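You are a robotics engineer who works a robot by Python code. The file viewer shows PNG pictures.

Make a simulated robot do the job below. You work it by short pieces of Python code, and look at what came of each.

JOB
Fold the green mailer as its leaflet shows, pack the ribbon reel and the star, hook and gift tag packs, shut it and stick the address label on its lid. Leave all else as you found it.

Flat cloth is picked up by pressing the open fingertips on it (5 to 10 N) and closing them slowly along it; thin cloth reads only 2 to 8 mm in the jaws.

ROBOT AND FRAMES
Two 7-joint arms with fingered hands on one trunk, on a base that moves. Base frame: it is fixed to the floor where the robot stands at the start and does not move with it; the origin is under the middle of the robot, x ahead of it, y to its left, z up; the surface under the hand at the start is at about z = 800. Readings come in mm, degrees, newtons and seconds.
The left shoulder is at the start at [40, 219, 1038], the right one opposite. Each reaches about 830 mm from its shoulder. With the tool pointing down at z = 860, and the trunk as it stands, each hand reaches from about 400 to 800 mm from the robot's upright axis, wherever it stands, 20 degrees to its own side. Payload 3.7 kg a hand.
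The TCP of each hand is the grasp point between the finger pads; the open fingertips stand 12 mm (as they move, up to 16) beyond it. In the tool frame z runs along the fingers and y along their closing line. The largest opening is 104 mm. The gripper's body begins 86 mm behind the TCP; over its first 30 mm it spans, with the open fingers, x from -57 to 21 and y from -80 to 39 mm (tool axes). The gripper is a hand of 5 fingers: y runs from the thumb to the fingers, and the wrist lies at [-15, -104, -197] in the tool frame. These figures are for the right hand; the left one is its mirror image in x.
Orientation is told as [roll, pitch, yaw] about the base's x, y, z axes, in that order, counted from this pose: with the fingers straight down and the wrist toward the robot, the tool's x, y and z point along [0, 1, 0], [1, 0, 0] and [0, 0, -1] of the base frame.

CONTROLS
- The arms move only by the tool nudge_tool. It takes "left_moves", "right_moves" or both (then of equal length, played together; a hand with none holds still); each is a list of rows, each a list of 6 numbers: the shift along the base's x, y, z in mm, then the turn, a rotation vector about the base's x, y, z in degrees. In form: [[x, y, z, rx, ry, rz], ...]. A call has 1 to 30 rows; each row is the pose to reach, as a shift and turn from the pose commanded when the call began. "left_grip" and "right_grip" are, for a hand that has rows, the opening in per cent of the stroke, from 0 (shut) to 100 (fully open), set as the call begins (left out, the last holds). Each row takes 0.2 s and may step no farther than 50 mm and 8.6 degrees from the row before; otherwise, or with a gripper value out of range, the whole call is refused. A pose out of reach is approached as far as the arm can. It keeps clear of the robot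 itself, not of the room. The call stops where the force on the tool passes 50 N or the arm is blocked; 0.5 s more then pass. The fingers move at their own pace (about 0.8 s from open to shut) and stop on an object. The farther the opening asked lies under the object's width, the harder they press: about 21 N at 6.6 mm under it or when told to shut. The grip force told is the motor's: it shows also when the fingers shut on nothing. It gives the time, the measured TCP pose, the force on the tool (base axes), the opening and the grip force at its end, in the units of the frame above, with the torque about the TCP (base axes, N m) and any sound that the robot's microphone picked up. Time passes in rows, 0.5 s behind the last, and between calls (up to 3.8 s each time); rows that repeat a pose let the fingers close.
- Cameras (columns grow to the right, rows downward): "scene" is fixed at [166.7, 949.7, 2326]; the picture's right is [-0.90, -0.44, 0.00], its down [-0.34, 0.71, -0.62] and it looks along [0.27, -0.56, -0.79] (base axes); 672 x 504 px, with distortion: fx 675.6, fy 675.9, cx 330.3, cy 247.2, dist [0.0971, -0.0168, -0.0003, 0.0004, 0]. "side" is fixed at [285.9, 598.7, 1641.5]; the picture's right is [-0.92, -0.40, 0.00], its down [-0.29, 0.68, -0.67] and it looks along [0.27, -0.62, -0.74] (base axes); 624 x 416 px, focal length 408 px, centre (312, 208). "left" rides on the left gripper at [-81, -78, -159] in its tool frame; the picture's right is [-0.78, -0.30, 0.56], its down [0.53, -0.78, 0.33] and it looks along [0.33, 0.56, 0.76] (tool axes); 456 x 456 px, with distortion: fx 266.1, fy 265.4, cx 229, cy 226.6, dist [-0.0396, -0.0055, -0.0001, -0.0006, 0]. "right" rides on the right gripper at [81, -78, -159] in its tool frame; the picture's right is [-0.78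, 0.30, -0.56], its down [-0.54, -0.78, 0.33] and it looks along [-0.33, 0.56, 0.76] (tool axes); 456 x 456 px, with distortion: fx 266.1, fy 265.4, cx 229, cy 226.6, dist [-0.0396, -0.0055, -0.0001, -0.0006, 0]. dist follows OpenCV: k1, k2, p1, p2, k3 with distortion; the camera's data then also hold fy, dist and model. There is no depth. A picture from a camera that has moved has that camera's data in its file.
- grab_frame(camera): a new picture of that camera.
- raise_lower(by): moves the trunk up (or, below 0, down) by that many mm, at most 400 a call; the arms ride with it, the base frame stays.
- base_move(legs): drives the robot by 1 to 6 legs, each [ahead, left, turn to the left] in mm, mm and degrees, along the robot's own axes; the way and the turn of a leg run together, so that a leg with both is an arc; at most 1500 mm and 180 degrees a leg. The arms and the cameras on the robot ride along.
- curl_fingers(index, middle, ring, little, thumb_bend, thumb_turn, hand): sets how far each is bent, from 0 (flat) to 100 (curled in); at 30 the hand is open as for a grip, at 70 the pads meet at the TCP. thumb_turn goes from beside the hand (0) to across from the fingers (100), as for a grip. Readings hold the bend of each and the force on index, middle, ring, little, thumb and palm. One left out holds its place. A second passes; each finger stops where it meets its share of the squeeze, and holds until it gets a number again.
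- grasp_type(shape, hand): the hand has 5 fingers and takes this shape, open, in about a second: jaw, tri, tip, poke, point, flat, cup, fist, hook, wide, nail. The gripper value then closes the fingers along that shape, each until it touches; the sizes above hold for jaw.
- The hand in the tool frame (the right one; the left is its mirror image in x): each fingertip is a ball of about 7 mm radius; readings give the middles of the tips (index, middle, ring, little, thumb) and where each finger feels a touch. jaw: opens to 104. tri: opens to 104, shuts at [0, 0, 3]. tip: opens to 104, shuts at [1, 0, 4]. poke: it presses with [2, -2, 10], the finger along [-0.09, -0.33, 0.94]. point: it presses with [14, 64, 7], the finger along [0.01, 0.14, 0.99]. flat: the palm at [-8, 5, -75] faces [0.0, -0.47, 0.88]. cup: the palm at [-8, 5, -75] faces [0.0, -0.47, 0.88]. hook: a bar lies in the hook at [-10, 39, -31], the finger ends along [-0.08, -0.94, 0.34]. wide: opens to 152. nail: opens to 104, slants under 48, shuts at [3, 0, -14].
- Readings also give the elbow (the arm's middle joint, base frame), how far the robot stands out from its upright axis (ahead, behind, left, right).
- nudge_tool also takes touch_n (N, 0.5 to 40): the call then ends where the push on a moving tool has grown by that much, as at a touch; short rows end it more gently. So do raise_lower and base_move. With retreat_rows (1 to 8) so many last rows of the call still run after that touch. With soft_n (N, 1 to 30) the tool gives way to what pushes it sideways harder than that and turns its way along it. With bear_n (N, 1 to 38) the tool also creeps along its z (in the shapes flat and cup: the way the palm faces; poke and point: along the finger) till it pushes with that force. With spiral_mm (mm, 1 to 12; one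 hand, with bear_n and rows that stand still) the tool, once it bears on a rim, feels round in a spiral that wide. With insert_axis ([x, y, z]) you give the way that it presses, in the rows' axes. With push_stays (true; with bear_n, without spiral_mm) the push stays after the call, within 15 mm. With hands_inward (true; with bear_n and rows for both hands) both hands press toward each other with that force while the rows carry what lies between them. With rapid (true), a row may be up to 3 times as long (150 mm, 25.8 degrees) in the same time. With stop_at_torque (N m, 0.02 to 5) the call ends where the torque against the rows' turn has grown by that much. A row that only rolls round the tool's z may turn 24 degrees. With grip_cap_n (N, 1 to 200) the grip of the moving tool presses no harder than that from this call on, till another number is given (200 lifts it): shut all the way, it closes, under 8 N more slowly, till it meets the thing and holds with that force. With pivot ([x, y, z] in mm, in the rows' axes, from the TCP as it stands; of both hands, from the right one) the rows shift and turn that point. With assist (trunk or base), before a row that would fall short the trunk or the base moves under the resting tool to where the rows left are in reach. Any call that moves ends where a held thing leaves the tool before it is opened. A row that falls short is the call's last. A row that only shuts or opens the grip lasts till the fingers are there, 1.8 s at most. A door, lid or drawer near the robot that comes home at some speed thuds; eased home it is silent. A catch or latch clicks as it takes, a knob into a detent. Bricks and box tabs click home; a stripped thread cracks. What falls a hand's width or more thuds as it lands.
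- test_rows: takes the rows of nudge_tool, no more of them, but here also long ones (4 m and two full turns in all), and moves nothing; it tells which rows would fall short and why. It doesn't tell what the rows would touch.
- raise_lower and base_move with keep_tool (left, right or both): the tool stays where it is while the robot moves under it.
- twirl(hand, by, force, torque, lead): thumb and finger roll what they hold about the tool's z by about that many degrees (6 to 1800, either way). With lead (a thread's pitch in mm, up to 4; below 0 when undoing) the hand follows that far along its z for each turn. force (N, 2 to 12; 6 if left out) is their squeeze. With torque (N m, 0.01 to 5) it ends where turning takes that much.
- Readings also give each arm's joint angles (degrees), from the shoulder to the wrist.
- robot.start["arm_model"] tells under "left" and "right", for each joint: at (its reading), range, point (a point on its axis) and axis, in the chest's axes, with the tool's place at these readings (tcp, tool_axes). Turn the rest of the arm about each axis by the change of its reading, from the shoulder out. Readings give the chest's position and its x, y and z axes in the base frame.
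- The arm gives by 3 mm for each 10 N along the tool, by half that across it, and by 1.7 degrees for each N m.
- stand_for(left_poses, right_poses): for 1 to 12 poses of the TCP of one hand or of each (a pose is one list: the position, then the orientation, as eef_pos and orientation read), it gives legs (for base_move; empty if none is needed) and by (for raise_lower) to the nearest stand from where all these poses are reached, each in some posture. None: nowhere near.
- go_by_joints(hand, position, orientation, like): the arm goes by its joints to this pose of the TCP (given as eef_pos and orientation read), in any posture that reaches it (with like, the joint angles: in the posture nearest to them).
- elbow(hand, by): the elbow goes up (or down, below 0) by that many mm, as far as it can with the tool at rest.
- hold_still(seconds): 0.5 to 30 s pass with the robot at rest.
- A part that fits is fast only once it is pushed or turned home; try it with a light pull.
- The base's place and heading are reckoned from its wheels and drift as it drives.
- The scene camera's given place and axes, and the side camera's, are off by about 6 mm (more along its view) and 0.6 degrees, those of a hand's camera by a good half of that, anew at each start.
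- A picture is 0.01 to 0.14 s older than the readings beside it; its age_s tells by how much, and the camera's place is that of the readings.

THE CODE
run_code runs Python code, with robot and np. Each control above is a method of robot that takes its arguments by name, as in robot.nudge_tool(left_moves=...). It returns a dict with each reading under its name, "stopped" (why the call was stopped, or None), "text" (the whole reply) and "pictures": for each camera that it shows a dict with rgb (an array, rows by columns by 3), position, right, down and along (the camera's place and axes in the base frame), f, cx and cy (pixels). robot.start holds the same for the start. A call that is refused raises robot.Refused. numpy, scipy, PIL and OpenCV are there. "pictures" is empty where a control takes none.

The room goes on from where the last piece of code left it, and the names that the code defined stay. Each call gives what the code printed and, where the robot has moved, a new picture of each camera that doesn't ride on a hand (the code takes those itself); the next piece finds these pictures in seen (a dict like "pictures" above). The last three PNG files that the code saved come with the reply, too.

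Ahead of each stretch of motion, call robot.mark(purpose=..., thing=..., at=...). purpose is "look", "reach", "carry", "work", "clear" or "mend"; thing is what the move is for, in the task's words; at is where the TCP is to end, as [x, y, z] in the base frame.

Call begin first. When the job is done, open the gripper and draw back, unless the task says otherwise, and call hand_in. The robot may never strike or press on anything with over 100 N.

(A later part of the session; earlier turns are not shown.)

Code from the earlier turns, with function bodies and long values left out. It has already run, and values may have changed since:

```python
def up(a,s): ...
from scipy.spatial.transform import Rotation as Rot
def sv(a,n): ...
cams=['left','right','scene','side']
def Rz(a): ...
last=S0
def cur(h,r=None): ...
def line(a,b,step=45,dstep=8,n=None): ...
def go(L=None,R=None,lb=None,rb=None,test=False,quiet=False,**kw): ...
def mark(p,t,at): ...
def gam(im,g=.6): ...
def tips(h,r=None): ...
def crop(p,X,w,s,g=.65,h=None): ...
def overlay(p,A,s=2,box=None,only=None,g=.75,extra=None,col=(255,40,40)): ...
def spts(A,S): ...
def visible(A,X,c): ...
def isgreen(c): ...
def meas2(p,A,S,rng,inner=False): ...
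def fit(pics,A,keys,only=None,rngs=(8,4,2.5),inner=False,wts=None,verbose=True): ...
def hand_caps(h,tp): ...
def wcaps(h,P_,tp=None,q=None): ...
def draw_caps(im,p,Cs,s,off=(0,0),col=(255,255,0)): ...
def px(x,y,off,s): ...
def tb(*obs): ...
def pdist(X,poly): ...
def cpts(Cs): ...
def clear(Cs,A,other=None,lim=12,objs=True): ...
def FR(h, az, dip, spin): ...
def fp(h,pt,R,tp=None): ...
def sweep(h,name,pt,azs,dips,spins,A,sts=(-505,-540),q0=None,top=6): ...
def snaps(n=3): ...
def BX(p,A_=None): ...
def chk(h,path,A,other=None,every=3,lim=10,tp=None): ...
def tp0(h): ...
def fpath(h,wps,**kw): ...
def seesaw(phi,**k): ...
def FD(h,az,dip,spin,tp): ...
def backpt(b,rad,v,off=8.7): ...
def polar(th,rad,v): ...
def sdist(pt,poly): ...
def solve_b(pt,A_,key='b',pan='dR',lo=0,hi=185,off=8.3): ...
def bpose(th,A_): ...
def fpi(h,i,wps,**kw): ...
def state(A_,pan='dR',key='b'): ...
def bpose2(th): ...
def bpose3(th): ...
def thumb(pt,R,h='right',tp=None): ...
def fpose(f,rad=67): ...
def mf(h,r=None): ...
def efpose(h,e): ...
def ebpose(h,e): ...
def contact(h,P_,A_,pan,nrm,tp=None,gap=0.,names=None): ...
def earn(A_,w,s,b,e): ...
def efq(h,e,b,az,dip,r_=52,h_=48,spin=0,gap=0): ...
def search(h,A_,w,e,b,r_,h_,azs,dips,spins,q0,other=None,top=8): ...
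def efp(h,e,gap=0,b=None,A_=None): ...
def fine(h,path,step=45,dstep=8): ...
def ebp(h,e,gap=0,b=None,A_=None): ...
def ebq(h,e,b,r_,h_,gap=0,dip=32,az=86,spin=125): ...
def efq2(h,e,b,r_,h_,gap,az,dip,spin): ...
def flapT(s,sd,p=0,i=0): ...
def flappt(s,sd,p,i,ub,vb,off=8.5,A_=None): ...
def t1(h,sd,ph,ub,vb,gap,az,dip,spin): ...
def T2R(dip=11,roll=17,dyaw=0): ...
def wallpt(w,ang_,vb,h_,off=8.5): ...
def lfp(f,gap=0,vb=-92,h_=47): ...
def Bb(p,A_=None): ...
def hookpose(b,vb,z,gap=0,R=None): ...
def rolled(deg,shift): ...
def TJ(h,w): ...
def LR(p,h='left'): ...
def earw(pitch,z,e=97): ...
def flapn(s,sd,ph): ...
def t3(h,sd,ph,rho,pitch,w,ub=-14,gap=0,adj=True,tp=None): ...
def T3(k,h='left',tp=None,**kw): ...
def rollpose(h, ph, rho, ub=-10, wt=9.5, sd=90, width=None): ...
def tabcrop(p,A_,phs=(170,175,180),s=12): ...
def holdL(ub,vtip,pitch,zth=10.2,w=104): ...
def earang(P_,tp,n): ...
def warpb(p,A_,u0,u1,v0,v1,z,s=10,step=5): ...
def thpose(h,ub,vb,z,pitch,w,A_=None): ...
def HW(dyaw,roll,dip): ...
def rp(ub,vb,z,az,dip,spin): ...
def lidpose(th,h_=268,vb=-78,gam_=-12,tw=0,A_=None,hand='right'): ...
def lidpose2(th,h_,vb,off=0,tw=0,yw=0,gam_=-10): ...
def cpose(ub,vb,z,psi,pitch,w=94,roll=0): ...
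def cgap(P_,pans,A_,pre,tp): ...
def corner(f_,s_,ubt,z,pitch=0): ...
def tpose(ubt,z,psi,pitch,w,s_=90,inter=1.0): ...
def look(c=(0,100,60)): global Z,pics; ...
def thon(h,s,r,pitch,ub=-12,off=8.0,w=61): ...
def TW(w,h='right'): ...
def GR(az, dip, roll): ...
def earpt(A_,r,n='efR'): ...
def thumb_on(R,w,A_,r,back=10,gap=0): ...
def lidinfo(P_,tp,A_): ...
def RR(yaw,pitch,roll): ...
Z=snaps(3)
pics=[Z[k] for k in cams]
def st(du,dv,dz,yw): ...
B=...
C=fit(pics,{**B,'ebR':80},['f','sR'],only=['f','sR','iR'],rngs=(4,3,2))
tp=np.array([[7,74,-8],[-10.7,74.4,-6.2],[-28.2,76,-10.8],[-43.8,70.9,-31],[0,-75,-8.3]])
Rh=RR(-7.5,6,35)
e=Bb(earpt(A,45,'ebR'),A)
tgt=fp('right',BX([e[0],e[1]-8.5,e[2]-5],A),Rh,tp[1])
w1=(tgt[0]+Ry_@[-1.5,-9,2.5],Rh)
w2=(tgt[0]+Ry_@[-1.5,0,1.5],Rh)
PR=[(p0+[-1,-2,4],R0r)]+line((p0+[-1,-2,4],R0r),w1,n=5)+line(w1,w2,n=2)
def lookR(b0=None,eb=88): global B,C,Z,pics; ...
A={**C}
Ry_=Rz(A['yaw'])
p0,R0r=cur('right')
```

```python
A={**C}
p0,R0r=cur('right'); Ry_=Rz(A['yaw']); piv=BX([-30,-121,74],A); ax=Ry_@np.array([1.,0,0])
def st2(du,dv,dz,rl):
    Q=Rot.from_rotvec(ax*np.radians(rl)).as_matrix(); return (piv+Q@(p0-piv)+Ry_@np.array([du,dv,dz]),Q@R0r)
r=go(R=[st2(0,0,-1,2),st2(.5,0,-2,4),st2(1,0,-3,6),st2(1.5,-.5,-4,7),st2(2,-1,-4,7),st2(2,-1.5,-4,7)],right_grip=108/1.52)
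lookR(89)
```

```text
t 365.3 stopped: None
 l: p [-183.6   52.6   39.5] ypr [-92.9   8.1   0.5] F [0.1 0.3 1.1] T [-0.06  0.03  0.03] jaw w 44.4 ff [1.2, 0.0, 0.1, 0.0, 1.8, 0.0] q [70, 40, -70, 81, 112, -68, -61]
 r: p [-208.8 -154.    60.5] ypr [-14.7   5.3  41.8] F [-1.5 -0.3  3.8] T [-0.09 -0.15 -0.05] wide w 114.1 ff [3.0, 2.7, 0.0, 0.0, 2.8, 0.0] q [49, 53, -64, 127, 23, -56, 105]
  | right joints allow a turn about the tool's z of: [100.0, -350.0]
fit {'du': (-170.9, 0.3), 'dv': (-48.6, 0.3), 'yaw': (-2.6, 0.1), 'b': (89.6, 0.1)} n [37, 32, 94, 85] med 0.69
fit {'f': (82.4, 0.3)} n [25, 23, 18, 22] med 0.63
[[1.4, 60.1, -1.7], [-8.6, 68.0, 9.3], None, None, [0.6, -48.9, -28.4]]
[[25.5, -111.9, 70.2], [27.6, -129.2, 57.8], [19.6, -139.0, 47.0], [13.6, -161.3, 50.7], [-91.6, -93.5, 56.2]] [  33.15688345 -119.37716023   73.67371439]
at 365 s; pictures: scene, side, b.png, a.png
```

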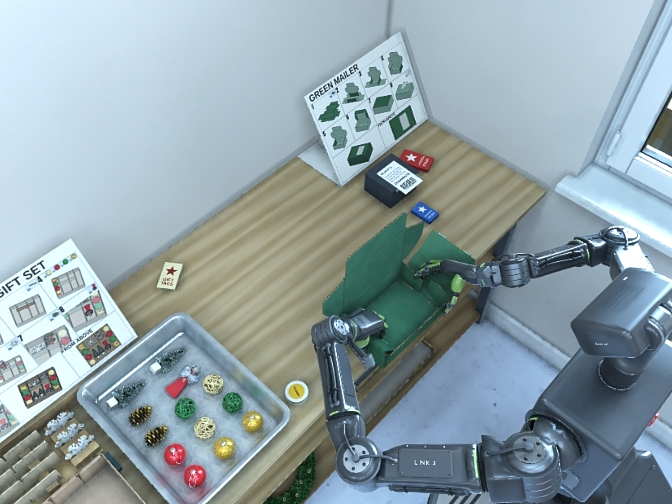

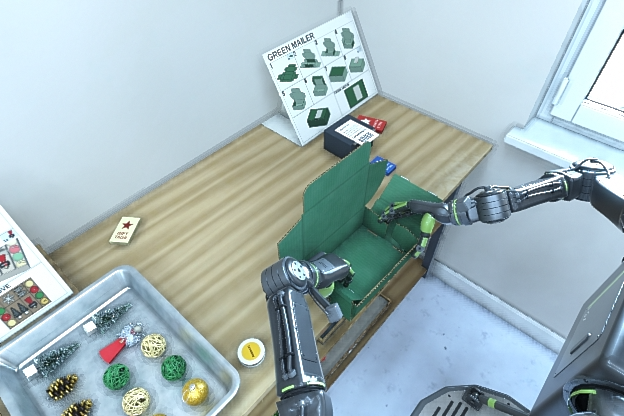

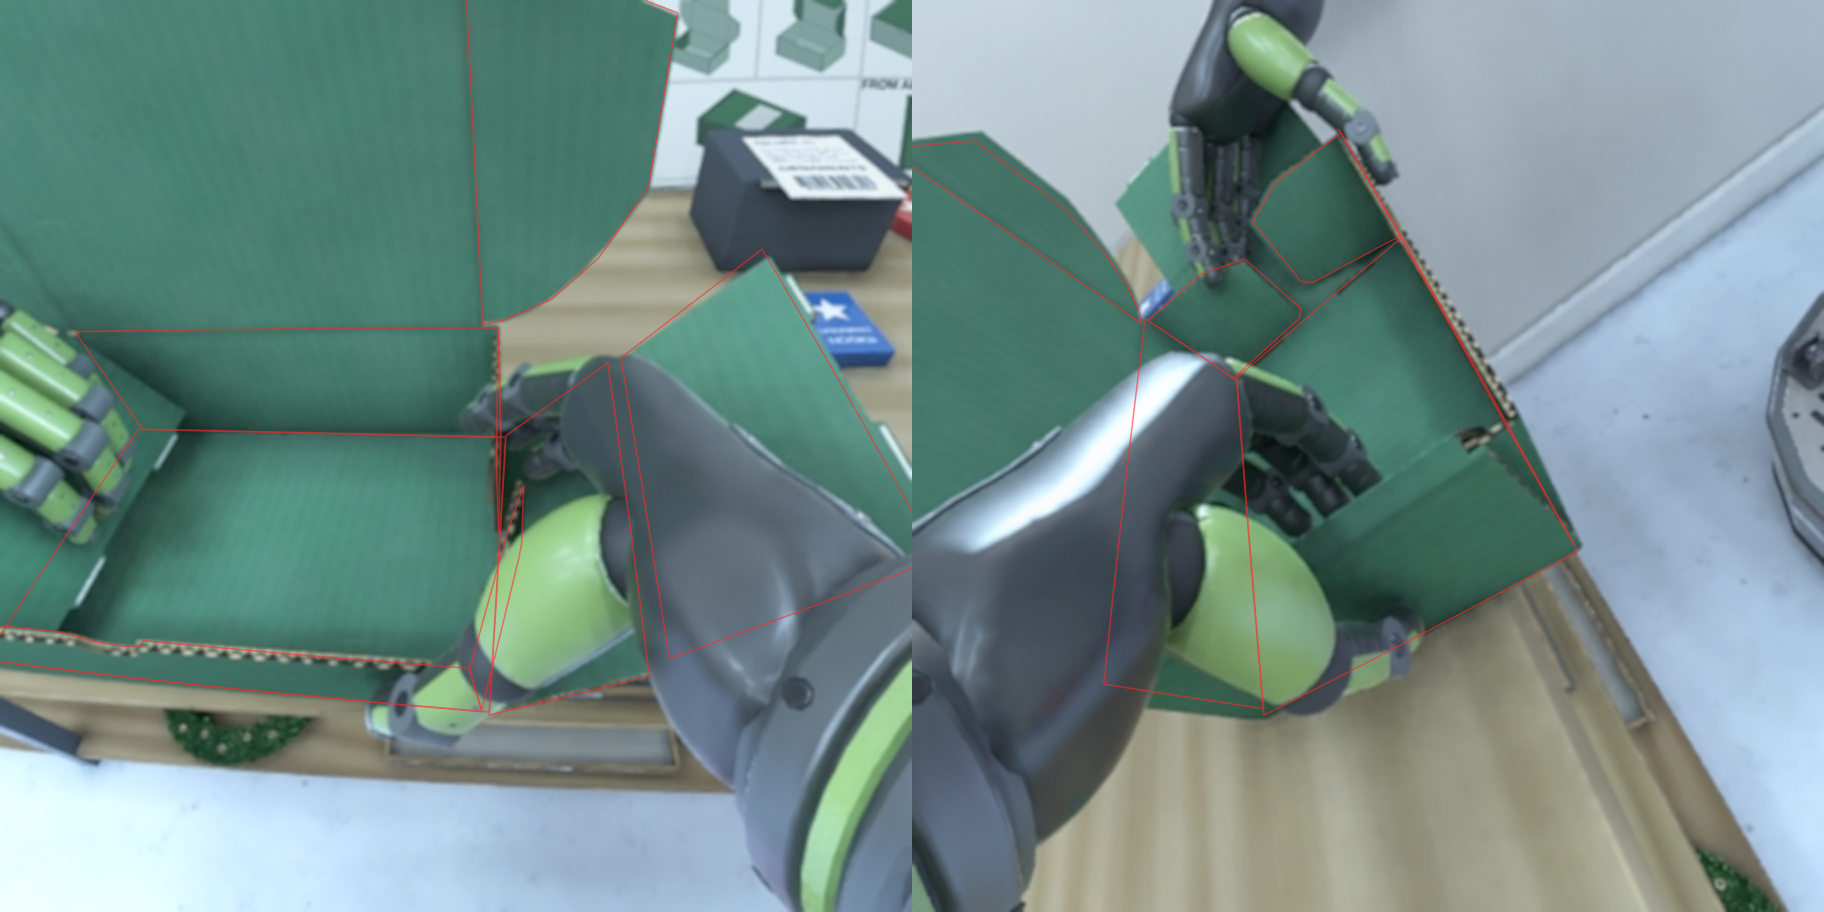

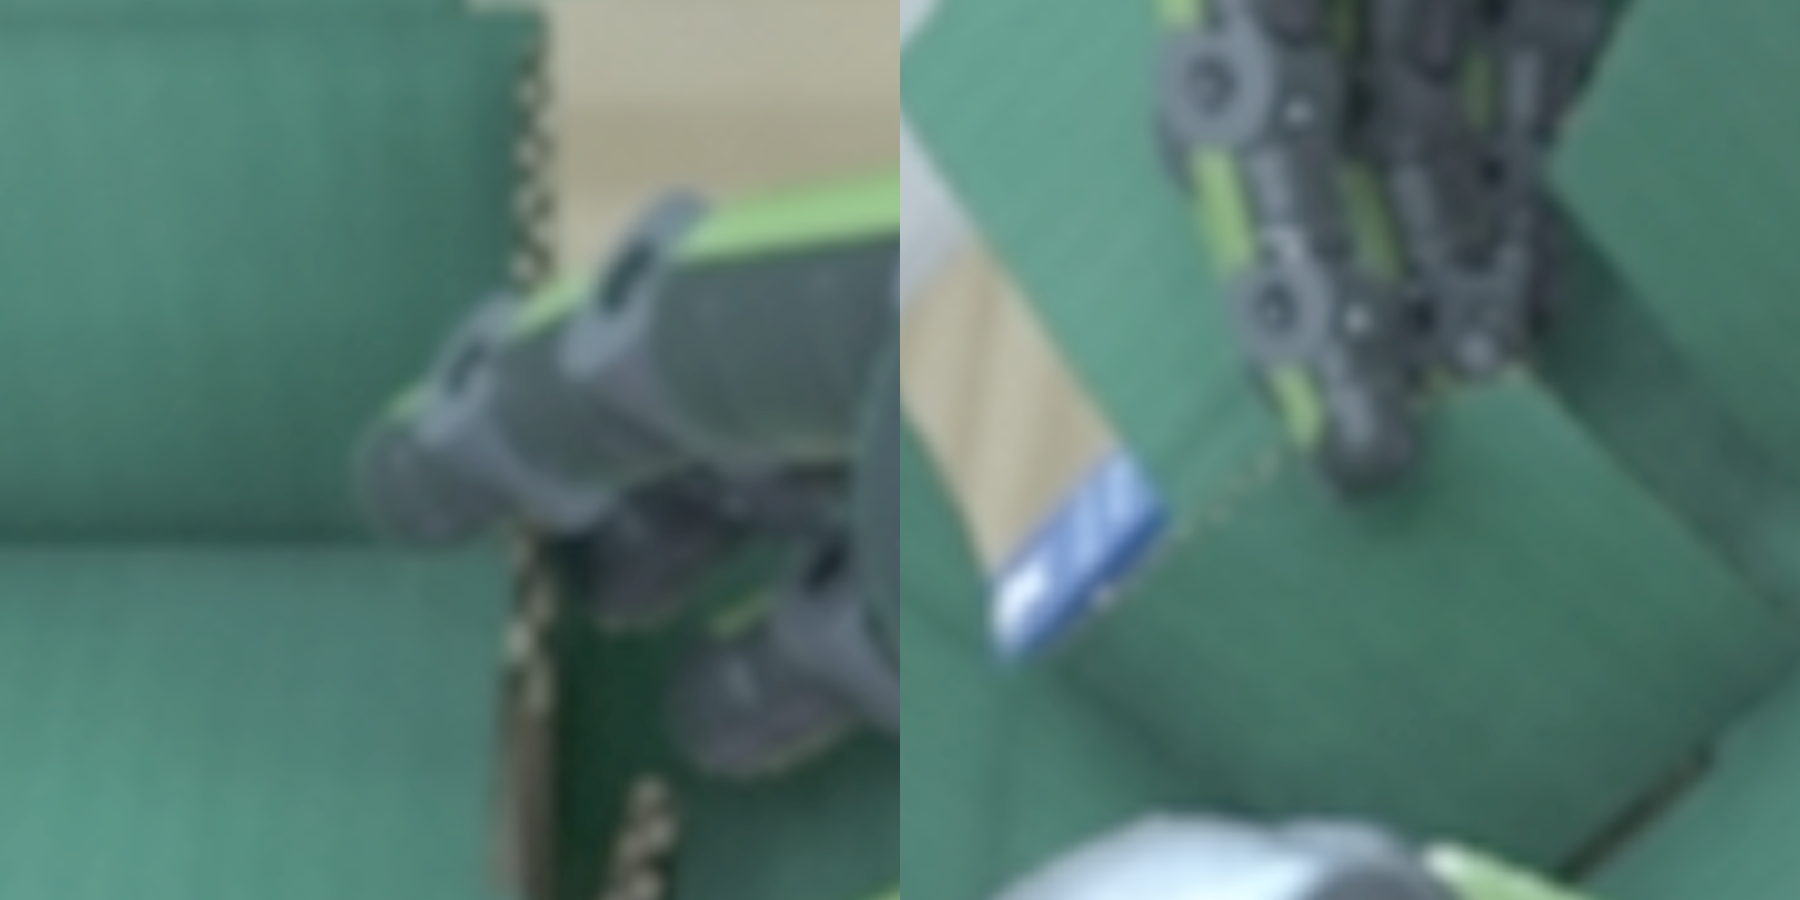

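```python
A={**C}
p0,R0r=cur('right'); Ry_=Rz(A['yaw']); piv=BX([27,-119,73],A); axv=Ry_@np.array([0,1.,0])
def st3(du,dv,dz,pt):
    Q=Rot.from_rotvec(axv*np.radians(pt)).as_matrix(); return (piv+Q@(p0-piv)+Ry_@np.array([du,dv,dz]),Q@R0r)
PR=[st3(1,0,0,2),st3(2.5,-.5,0,4),st3(4,-1,0,5),st3(5.5,-1.5,.3,5),st3(7,-2,.6,5),st3(8,-2.3,.8,5),st3(8,-2.3,.8,5)]
print(np.array([Bb(t,A) for t in TW(96)@PR[-1][1].T+PR[-1][0]]).round(1).tolist())
r=go(R=PR,right_grip=93/1.52)
lookR(90)
```

```text
[[28.9, -113.4, 68.4], [26.5, -125.1, 56.1], [23.9, -140.0, 47.7], [15.2, -163.5, 52.7], [-79.2, -95.4, 63.4]]
t 367.2 stopped: None
 l: p [-183.4   53.2   39.9] ypr [-92.9   8.1   0.5] F [-0.1 -0.   0.7] T [-0.03  0.03  0.02] jaw w 42.6 ff [0.7, 0.1, 0.0, 0.0, 0.8, 0.1] q [70, 40, -70, 81, 112, -68, -61]
 r: p [-201.8 -155.9   64.7] ypr [-14.5   0.1  41. ] F [-0.7  0.2  1.5] T [-0.03 -0.06 -0.05] wide w 90.7 ff [1.9, 1.1, 0.0, 0.0, 0.0, 0.0] q [54, 53, -65, 124, 33, -56, 102]
  | right joints allow a turn about the tool's z of: [100.0, -360.0]
fit {'du': (-163.9, 0.5), 'dv': (-49.5, 0.6), 'yaw': (-0.1, 0.2), 'b': (88.1, 0.1)} n [16, 9, 77, 77] med 0.94
fit {'f': (75.7, 0.6)} n [0, 10, 14, 29] med 0.78
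[[1.3, 49.9, 6.0], [-6.9, 52.2, 12.3], None, None, None]
[[9.9, -109.4, 65.6], [9.5, -124.9, 54.2], [1.6, -138.0, 47.7], [-2.5, -157.0, 47.8], [-85.3, -91.1, 61.6]] [  35.00158592 -119.37716023   74.78266273]
at 368 s; pictures: scene, side, b.png, a.png
```

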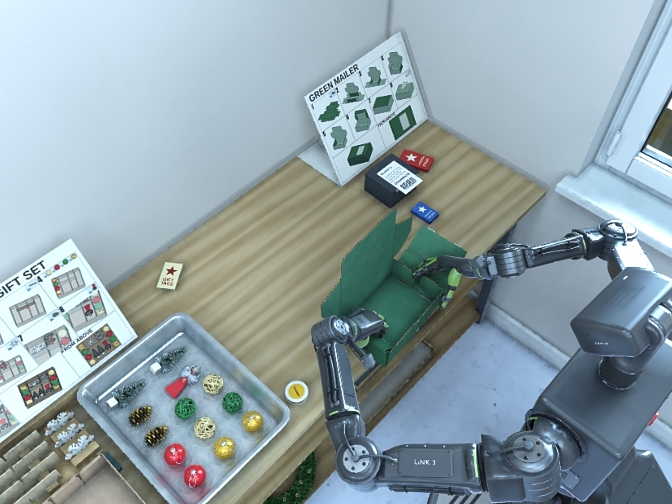

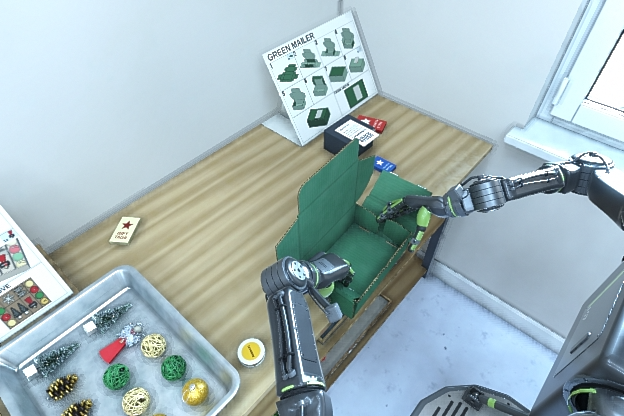

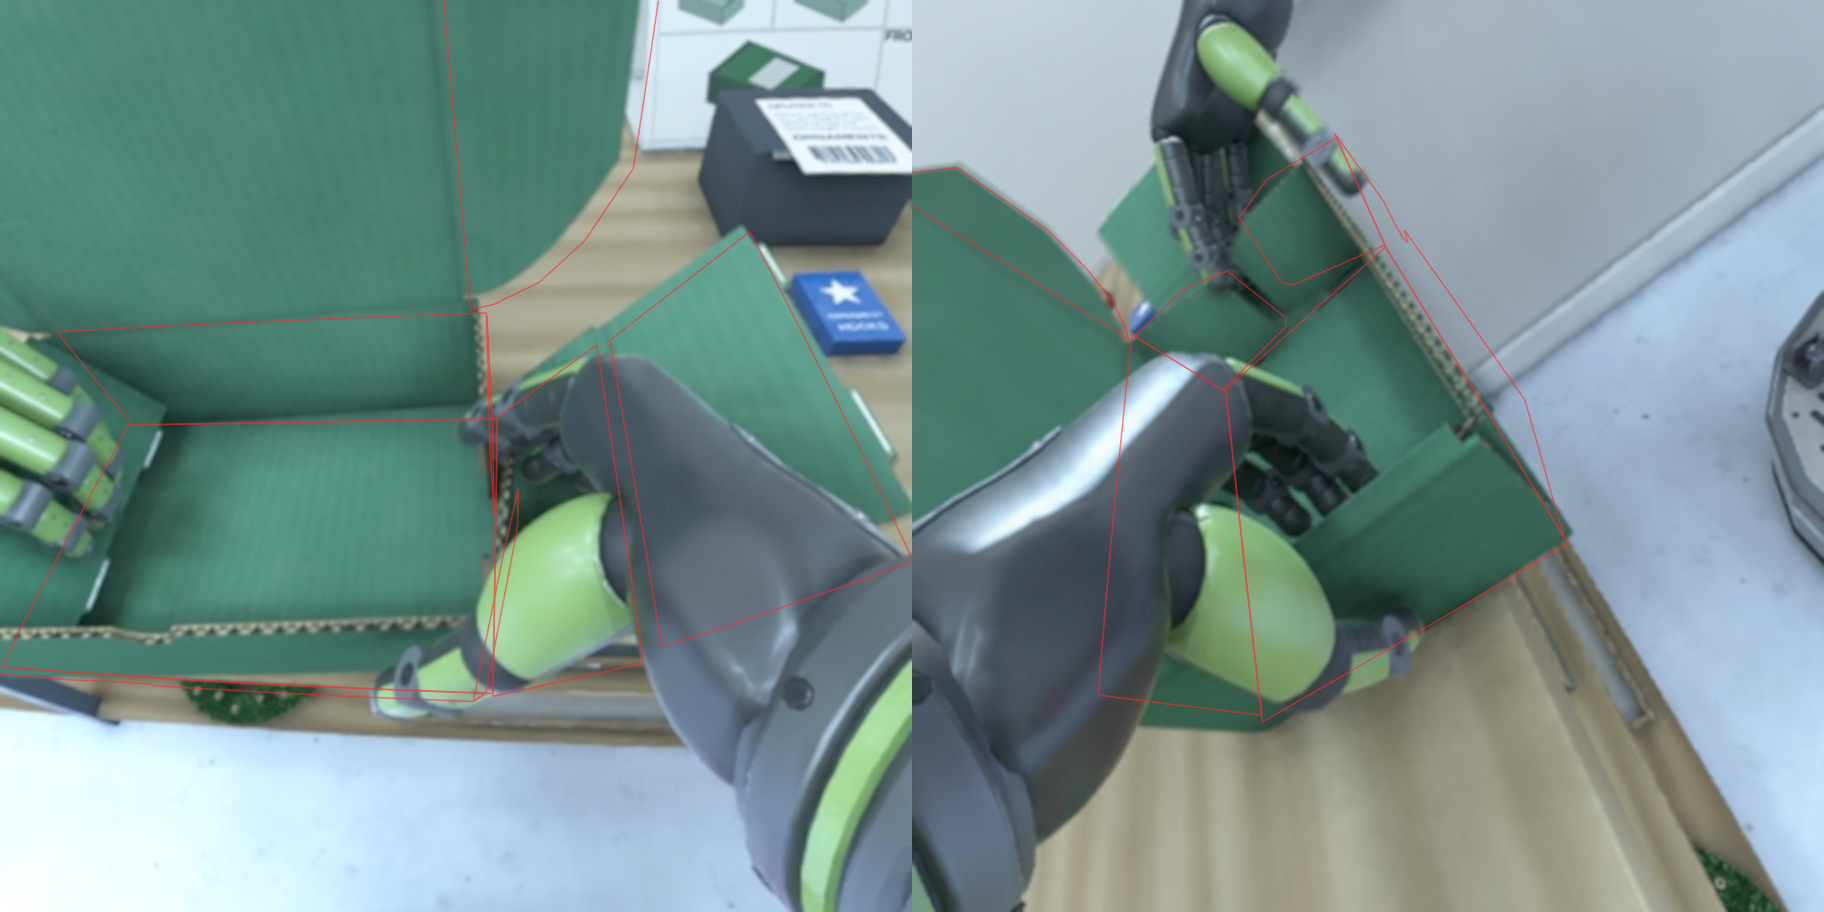

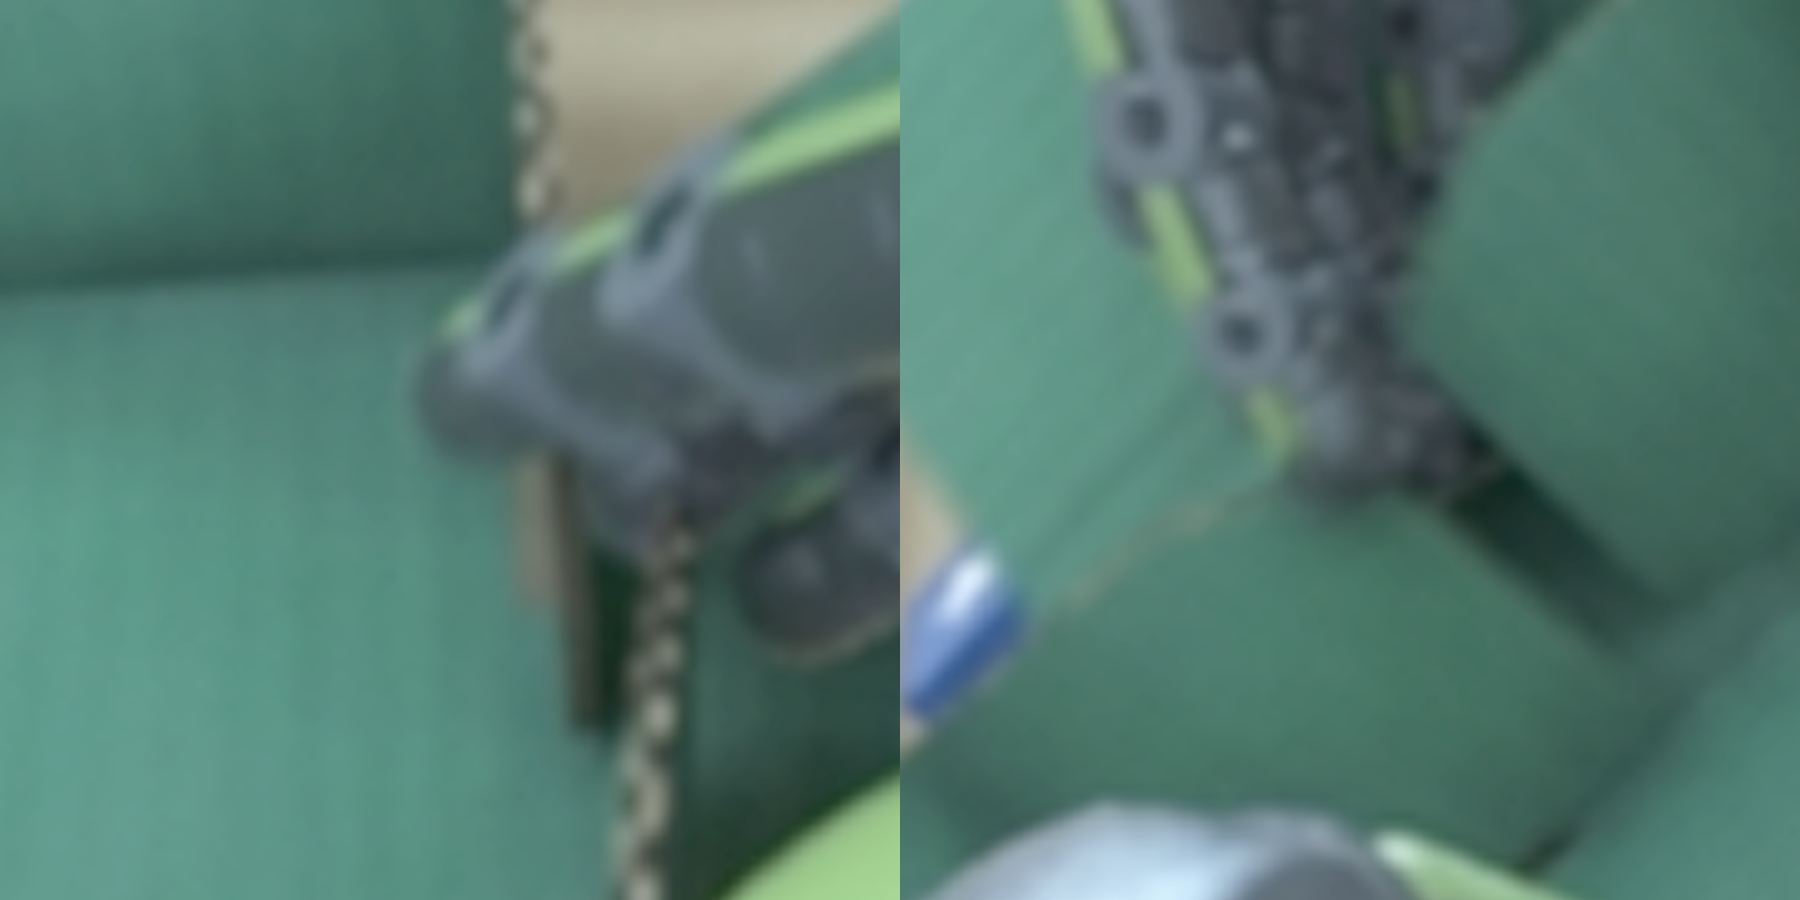

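```python
B=fit(pics,{**A,'b':88,'f':88,'du':-160,'dv':-49,'yaw':1.5},['du','dv','yaw','b'],only=['base','b','l','t','dL','dR','sL','sR','iR'],rngs=(7,4,3,2))
C=fit(pics,{**B,'efR':86},['f','l'],only=['f','l','t'],rngs=(6,4,3,2))
print(np.array([Bb(t,B) for t in tips('right')]).round(1).tolist());print(np.array([Bb(t,B) for t in tips('left')]).round(1).tolist(),last['right_fingertips'])
sv(np.hstack([overlay(Z['right'],C,2,only=['f','base','b','efR','ebR','sR','iR','dR','iL']),overlay(Z['left'],C,2,only=['f','base','b','efR','ebR','dR','sL'])]),'b.png')
sv(np.hstack([gam(up(Z['left']['rgb'][175:265,235:325],10),.7),overlay(Z['side'],C,5,(280,160,460,340))]),'a.png')
```

```text
fit {'du': (-160.0, 0.3), 'dv': (-47.5, 0.4), 'yaw': (2.4, 0.1), 'b': (88.8, 0.1)} n [15, 32, 87, 82] med 0.66
fit {'f': (86.5, 0.4), 'l': (0.5, 0.1)} n [4, 19, 39, 38] med 0.5
[[1.1, -111.6, 65.6], [-0.0, -127.0, 54.2], [-8.5, -139.7, 47.7], [-13.4, -158.6, 47.8], [-93.2, -89.2, 61.6]]
[[-28.0, 74.4, 40.0], [-10.9, 70.7, 39.9], [5.6, 69.4, 44.4], [20.6, 72.8, 56.3], [-17.1, 128.0, 32.9]] [[7.3, 46.9, 5.2], [-11.6, 50.3, 4.0], [-26.9, 45.9, -0.7], [-41.5, 46.7, -13.6], [0.3, -49.9, 4.2]]
at 368 s; pictures: b.png, a.png
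```

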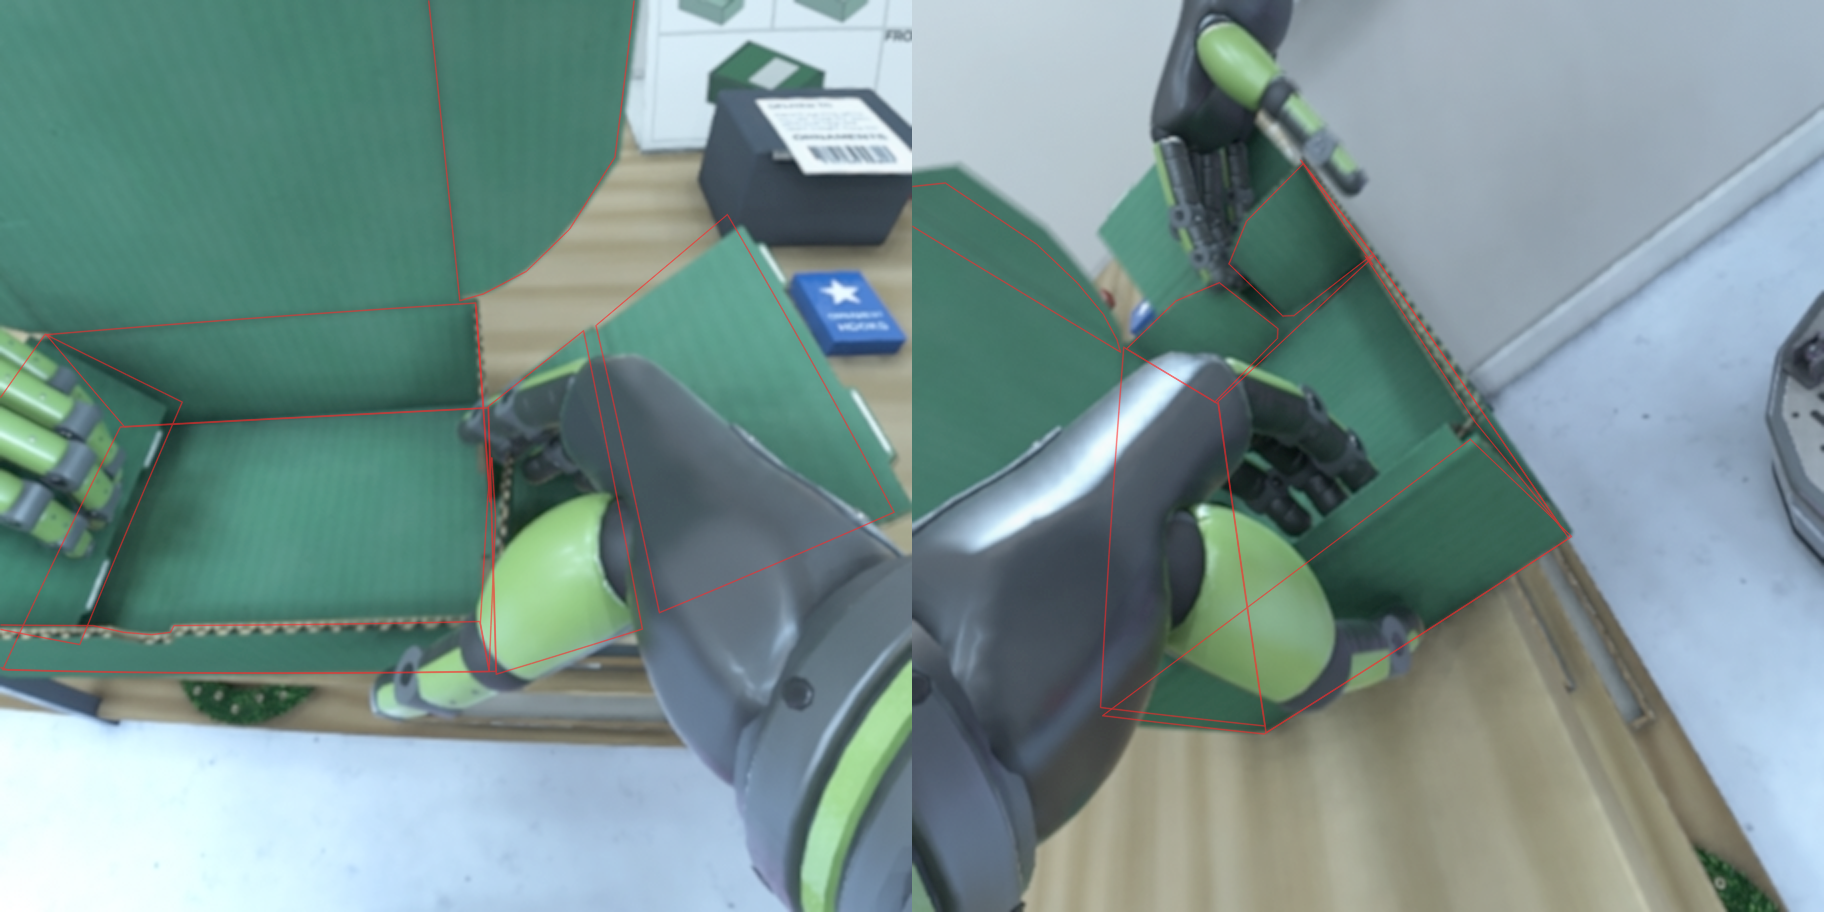

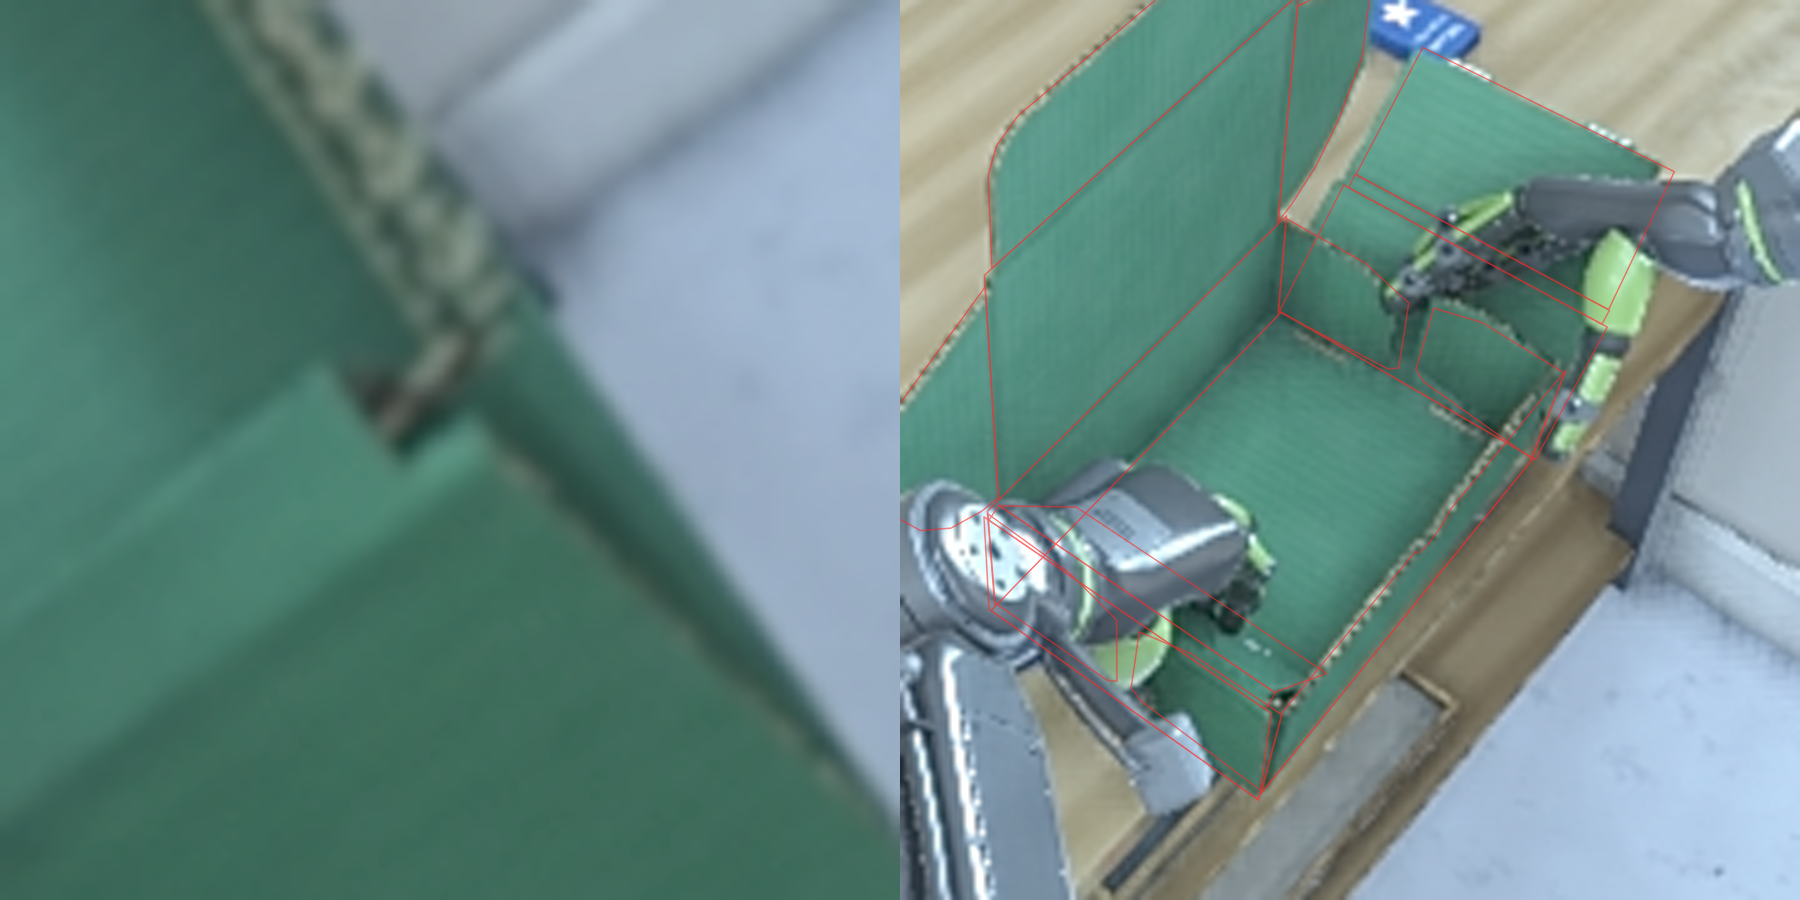

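```python
Z=snaps(3); pics=[Z[k] for k in cams]
B=fit(pics,{**C},['du','dv','yaw','b'],only=['base','b','l','t','dL','dR','sL','sR','iR'],rngs=(7,4,3,2))
C=fit(pics,{**B,'efR':86},['f','l'],only=['f','l','t'],rngs=(6,4,3,2))
print(np.array([Bb(t,B) for t in tips('right')]).round(1).tolist());print(np.array([Bb(t,B) for t in tips('left')]).round(1).tolist())
sv(np.hstack([crop(Z['right'],tips('right')[0],110,8),crop(Z['left'],tips('right')[0],110,8)]),'b.png')
sv(np.hstack([gam(up(Z['left']['rgb'][175:265,235:325],10),.7),overlay(Z['side'],C,5,(280,160,460,340))]),'a.png')
```

```text
fit {'du': (-159.6, 0.3), 'dv': (-47.4, 0.4), 'yaw': (2.5, 0.1), 'b': (89.1, 0.1)} n [21, 28, 85, 84] med 0.71
fit {'f': (85.7, 0.3), 'l': (0.2, 0.1)} n [13, 18, 40, 38] med 0.5
[[0.5, -111.7, 65.6], [-0.6, -127.1, 54.2], [-9.1, -139.8, 47.7], [-14.0, -158.7, 47.8], [-93.8, -89.2, 61.6]]
[[-28.4, 74.3, 40.0], [-11.3, 70.6, 39.9], [5.2, 69.3, 44.4], [20.2, 72.7, 56.3], [-17.5, 127.9, 32.9]]
at 368 s; pictures: b.png, a.png
```

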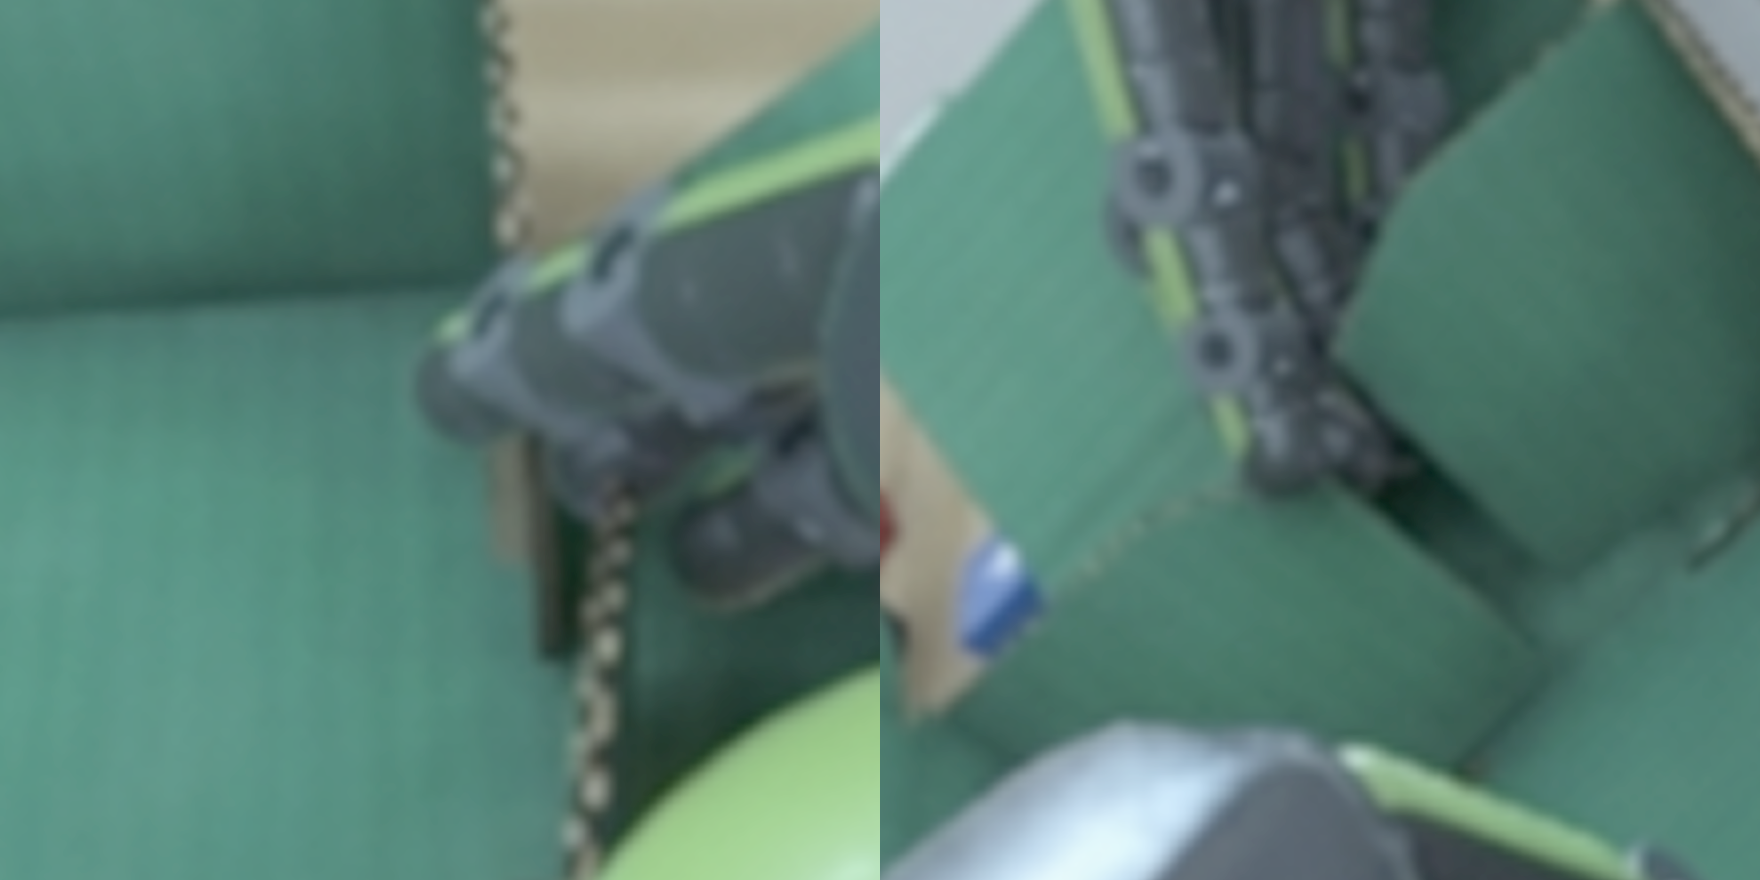

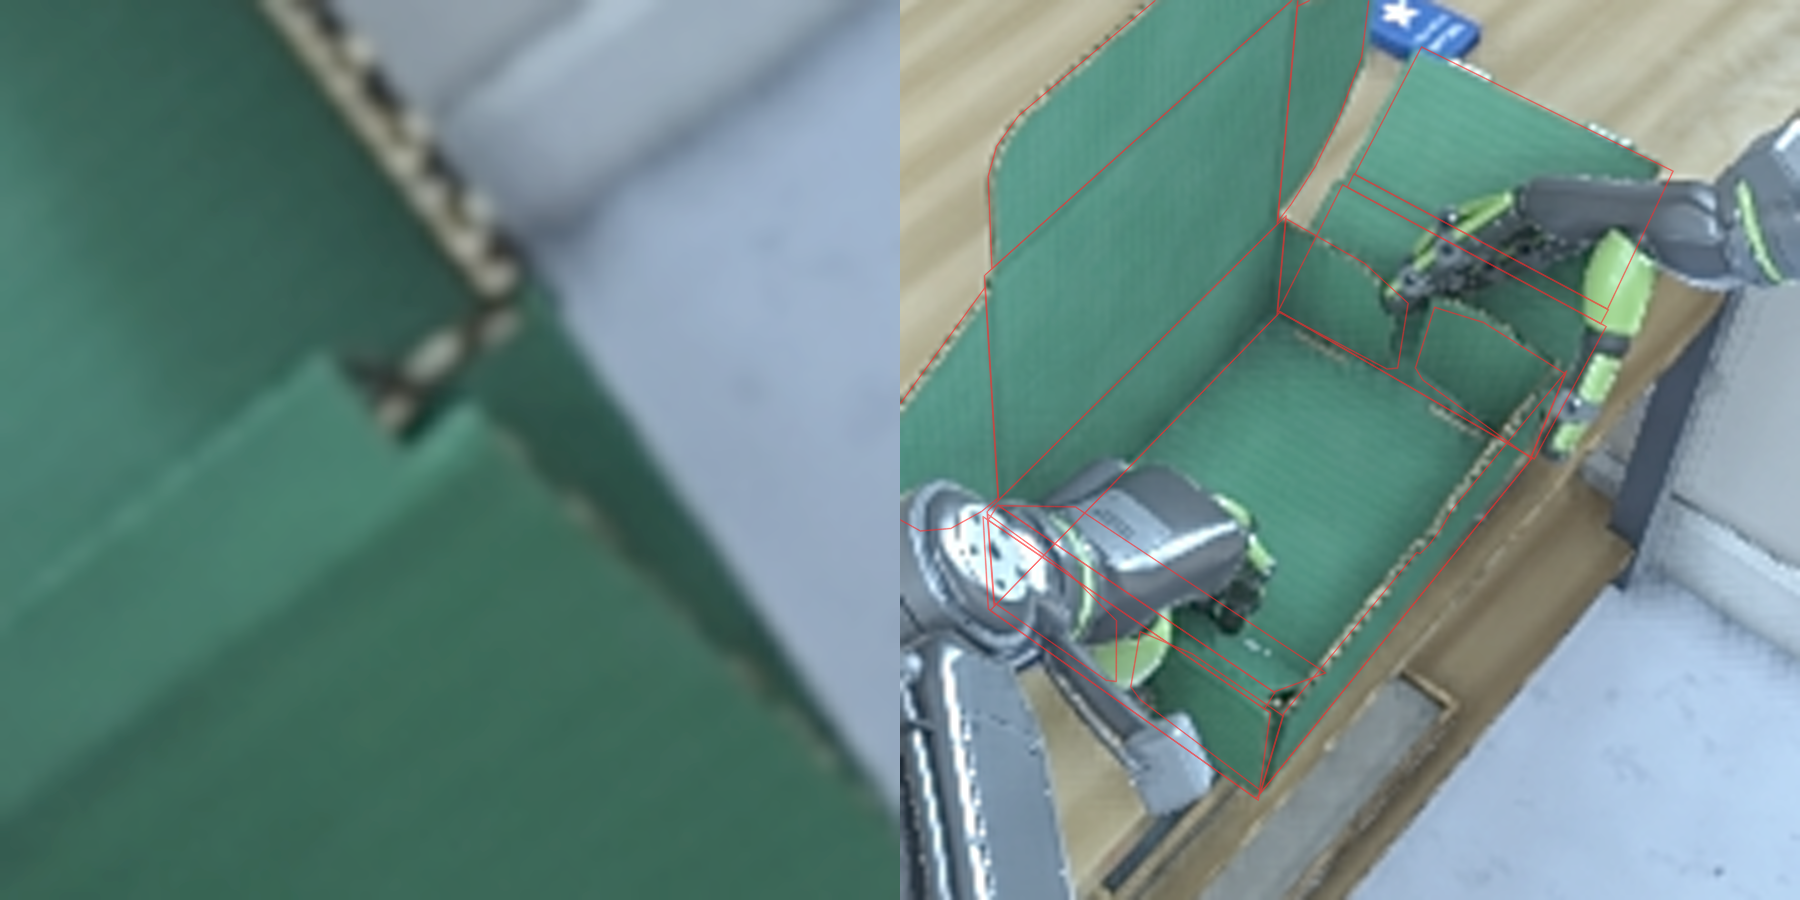

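```python
A={**C,'dv':C['dv']-1.5}
Ay={**A}
def yawed(P_,d): return (P_[0],Rz(d)@P_[1])
fin=yawed((BX([-10,117.8,30]),LR(0)),-2.5)
mark('work','left inner wall of the mailer',fin[0])
print(cur('left')[0])
ok=True
for ph,rho,n,ub,g,dy in[(152,56,3,-6,36,-3.5),(166,54,3,-3,20,-3)]:
    w=rollpose('left',ph,rho,wt=10,ub=ub); print(w[0][0].round(1),w[1])
    r=go(L=line(cur('left'),yawed(w[0],dy),n=n),left_grip=g/1.04,grip_cap_n=200)
    if r['stopped'] or r['left_ft_force'][2]>9: ok=False; break
if ok:
    r=go(L=line(cur('left'),fin,n=3)+[fin]*5,left_grip=0)
def lookL():
    global Z,pics,B,C
    Z=snaps(4); pics=[Z[k] for k in cams]
    B=fit(pics,{**A},['du','dv','yaw','b'],only=['base','b','l','t','dL','dR','sL','sR','iR'],rngs=(7,4,3,2))
    C=fit(pics,B,['f'],only=['f'],rngs=(5,4,3,2))
    print(last.get('left_touch')); print(np.array([Bb(t,B) for t in tips('left')]).round(1).tolist())
    sv(np.hstack([overlay(Z['right'],C,2,only=['f','base','b','dR']),overlay(Z['left'],C,2,only=['f','base','b','dR'])]),'b.png')
    sv(np.hstack([crop(Z['left'],BX([-77,118,78],B),90,10),crop(Z['right'],BX([5,114,10],B),130,900/130,g=.5)]),'a.png')
lookL()
```

```text
[-183.40076167   53.1536229    39.9       ]
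[-181.1   55.9   35.1] 37.364516157769586
t 368.5 stopped: stopped in row 1 (right hand): the held thing left the tool; the commanded pose is now the measured one
 l: p [-183.1   53.7   39. ] ypr [-92.9   8.1   0.4] F [-1.1  1.7 -0.3] T [-0.01  0.04 -0.01] jaw w 31.7 ff [1.6, 0.0, 0.0, 0.1, 2.7, 0.1] q [70, 40, -70, 81, 112, -68, -61]
 r: p [-201.3 -155.8   65. ] ypr [-14.5   0.2  41. ] F [0.4 0.3 1.7] T [-0.07 -0.12  0.  ] wide w 91.9 ff [3.3, 3.0, 0.2, 0.0, 0.0, 0.0] q [54, 53, -65, 124, 33, -56, 102]
  | left joints allow a turn about the tool's z of: [120.0, -210.0]
  | stopped in row 1 (right hand): the held thing left the tool; the commanded pose is now the measured one
fit {'du': (-159.5, 0.3), 'dv': (-68.0, 0.4), 'yaw': (2.6, 0.1), 'b': (90.3, 0.1)} n [30, 24, 88, 92] med 0.78
fit {'f': (86.1, 0.3)} n [18, 17, 7, 17] med 0.5
[[-6.0, 12.7, 0.6], None, None, None, [-0.1, 1.4, -0.8]]
[[-25.6, 104.6, 39.7], [-9.5, 99.3, 40.1], [7.8, 95.8, 42.6], [21.5, 93.7, 55.4], [-19.2, 128.5, 41.0]]
at 369 s; pictures: scene, side, b.png, a.png
```

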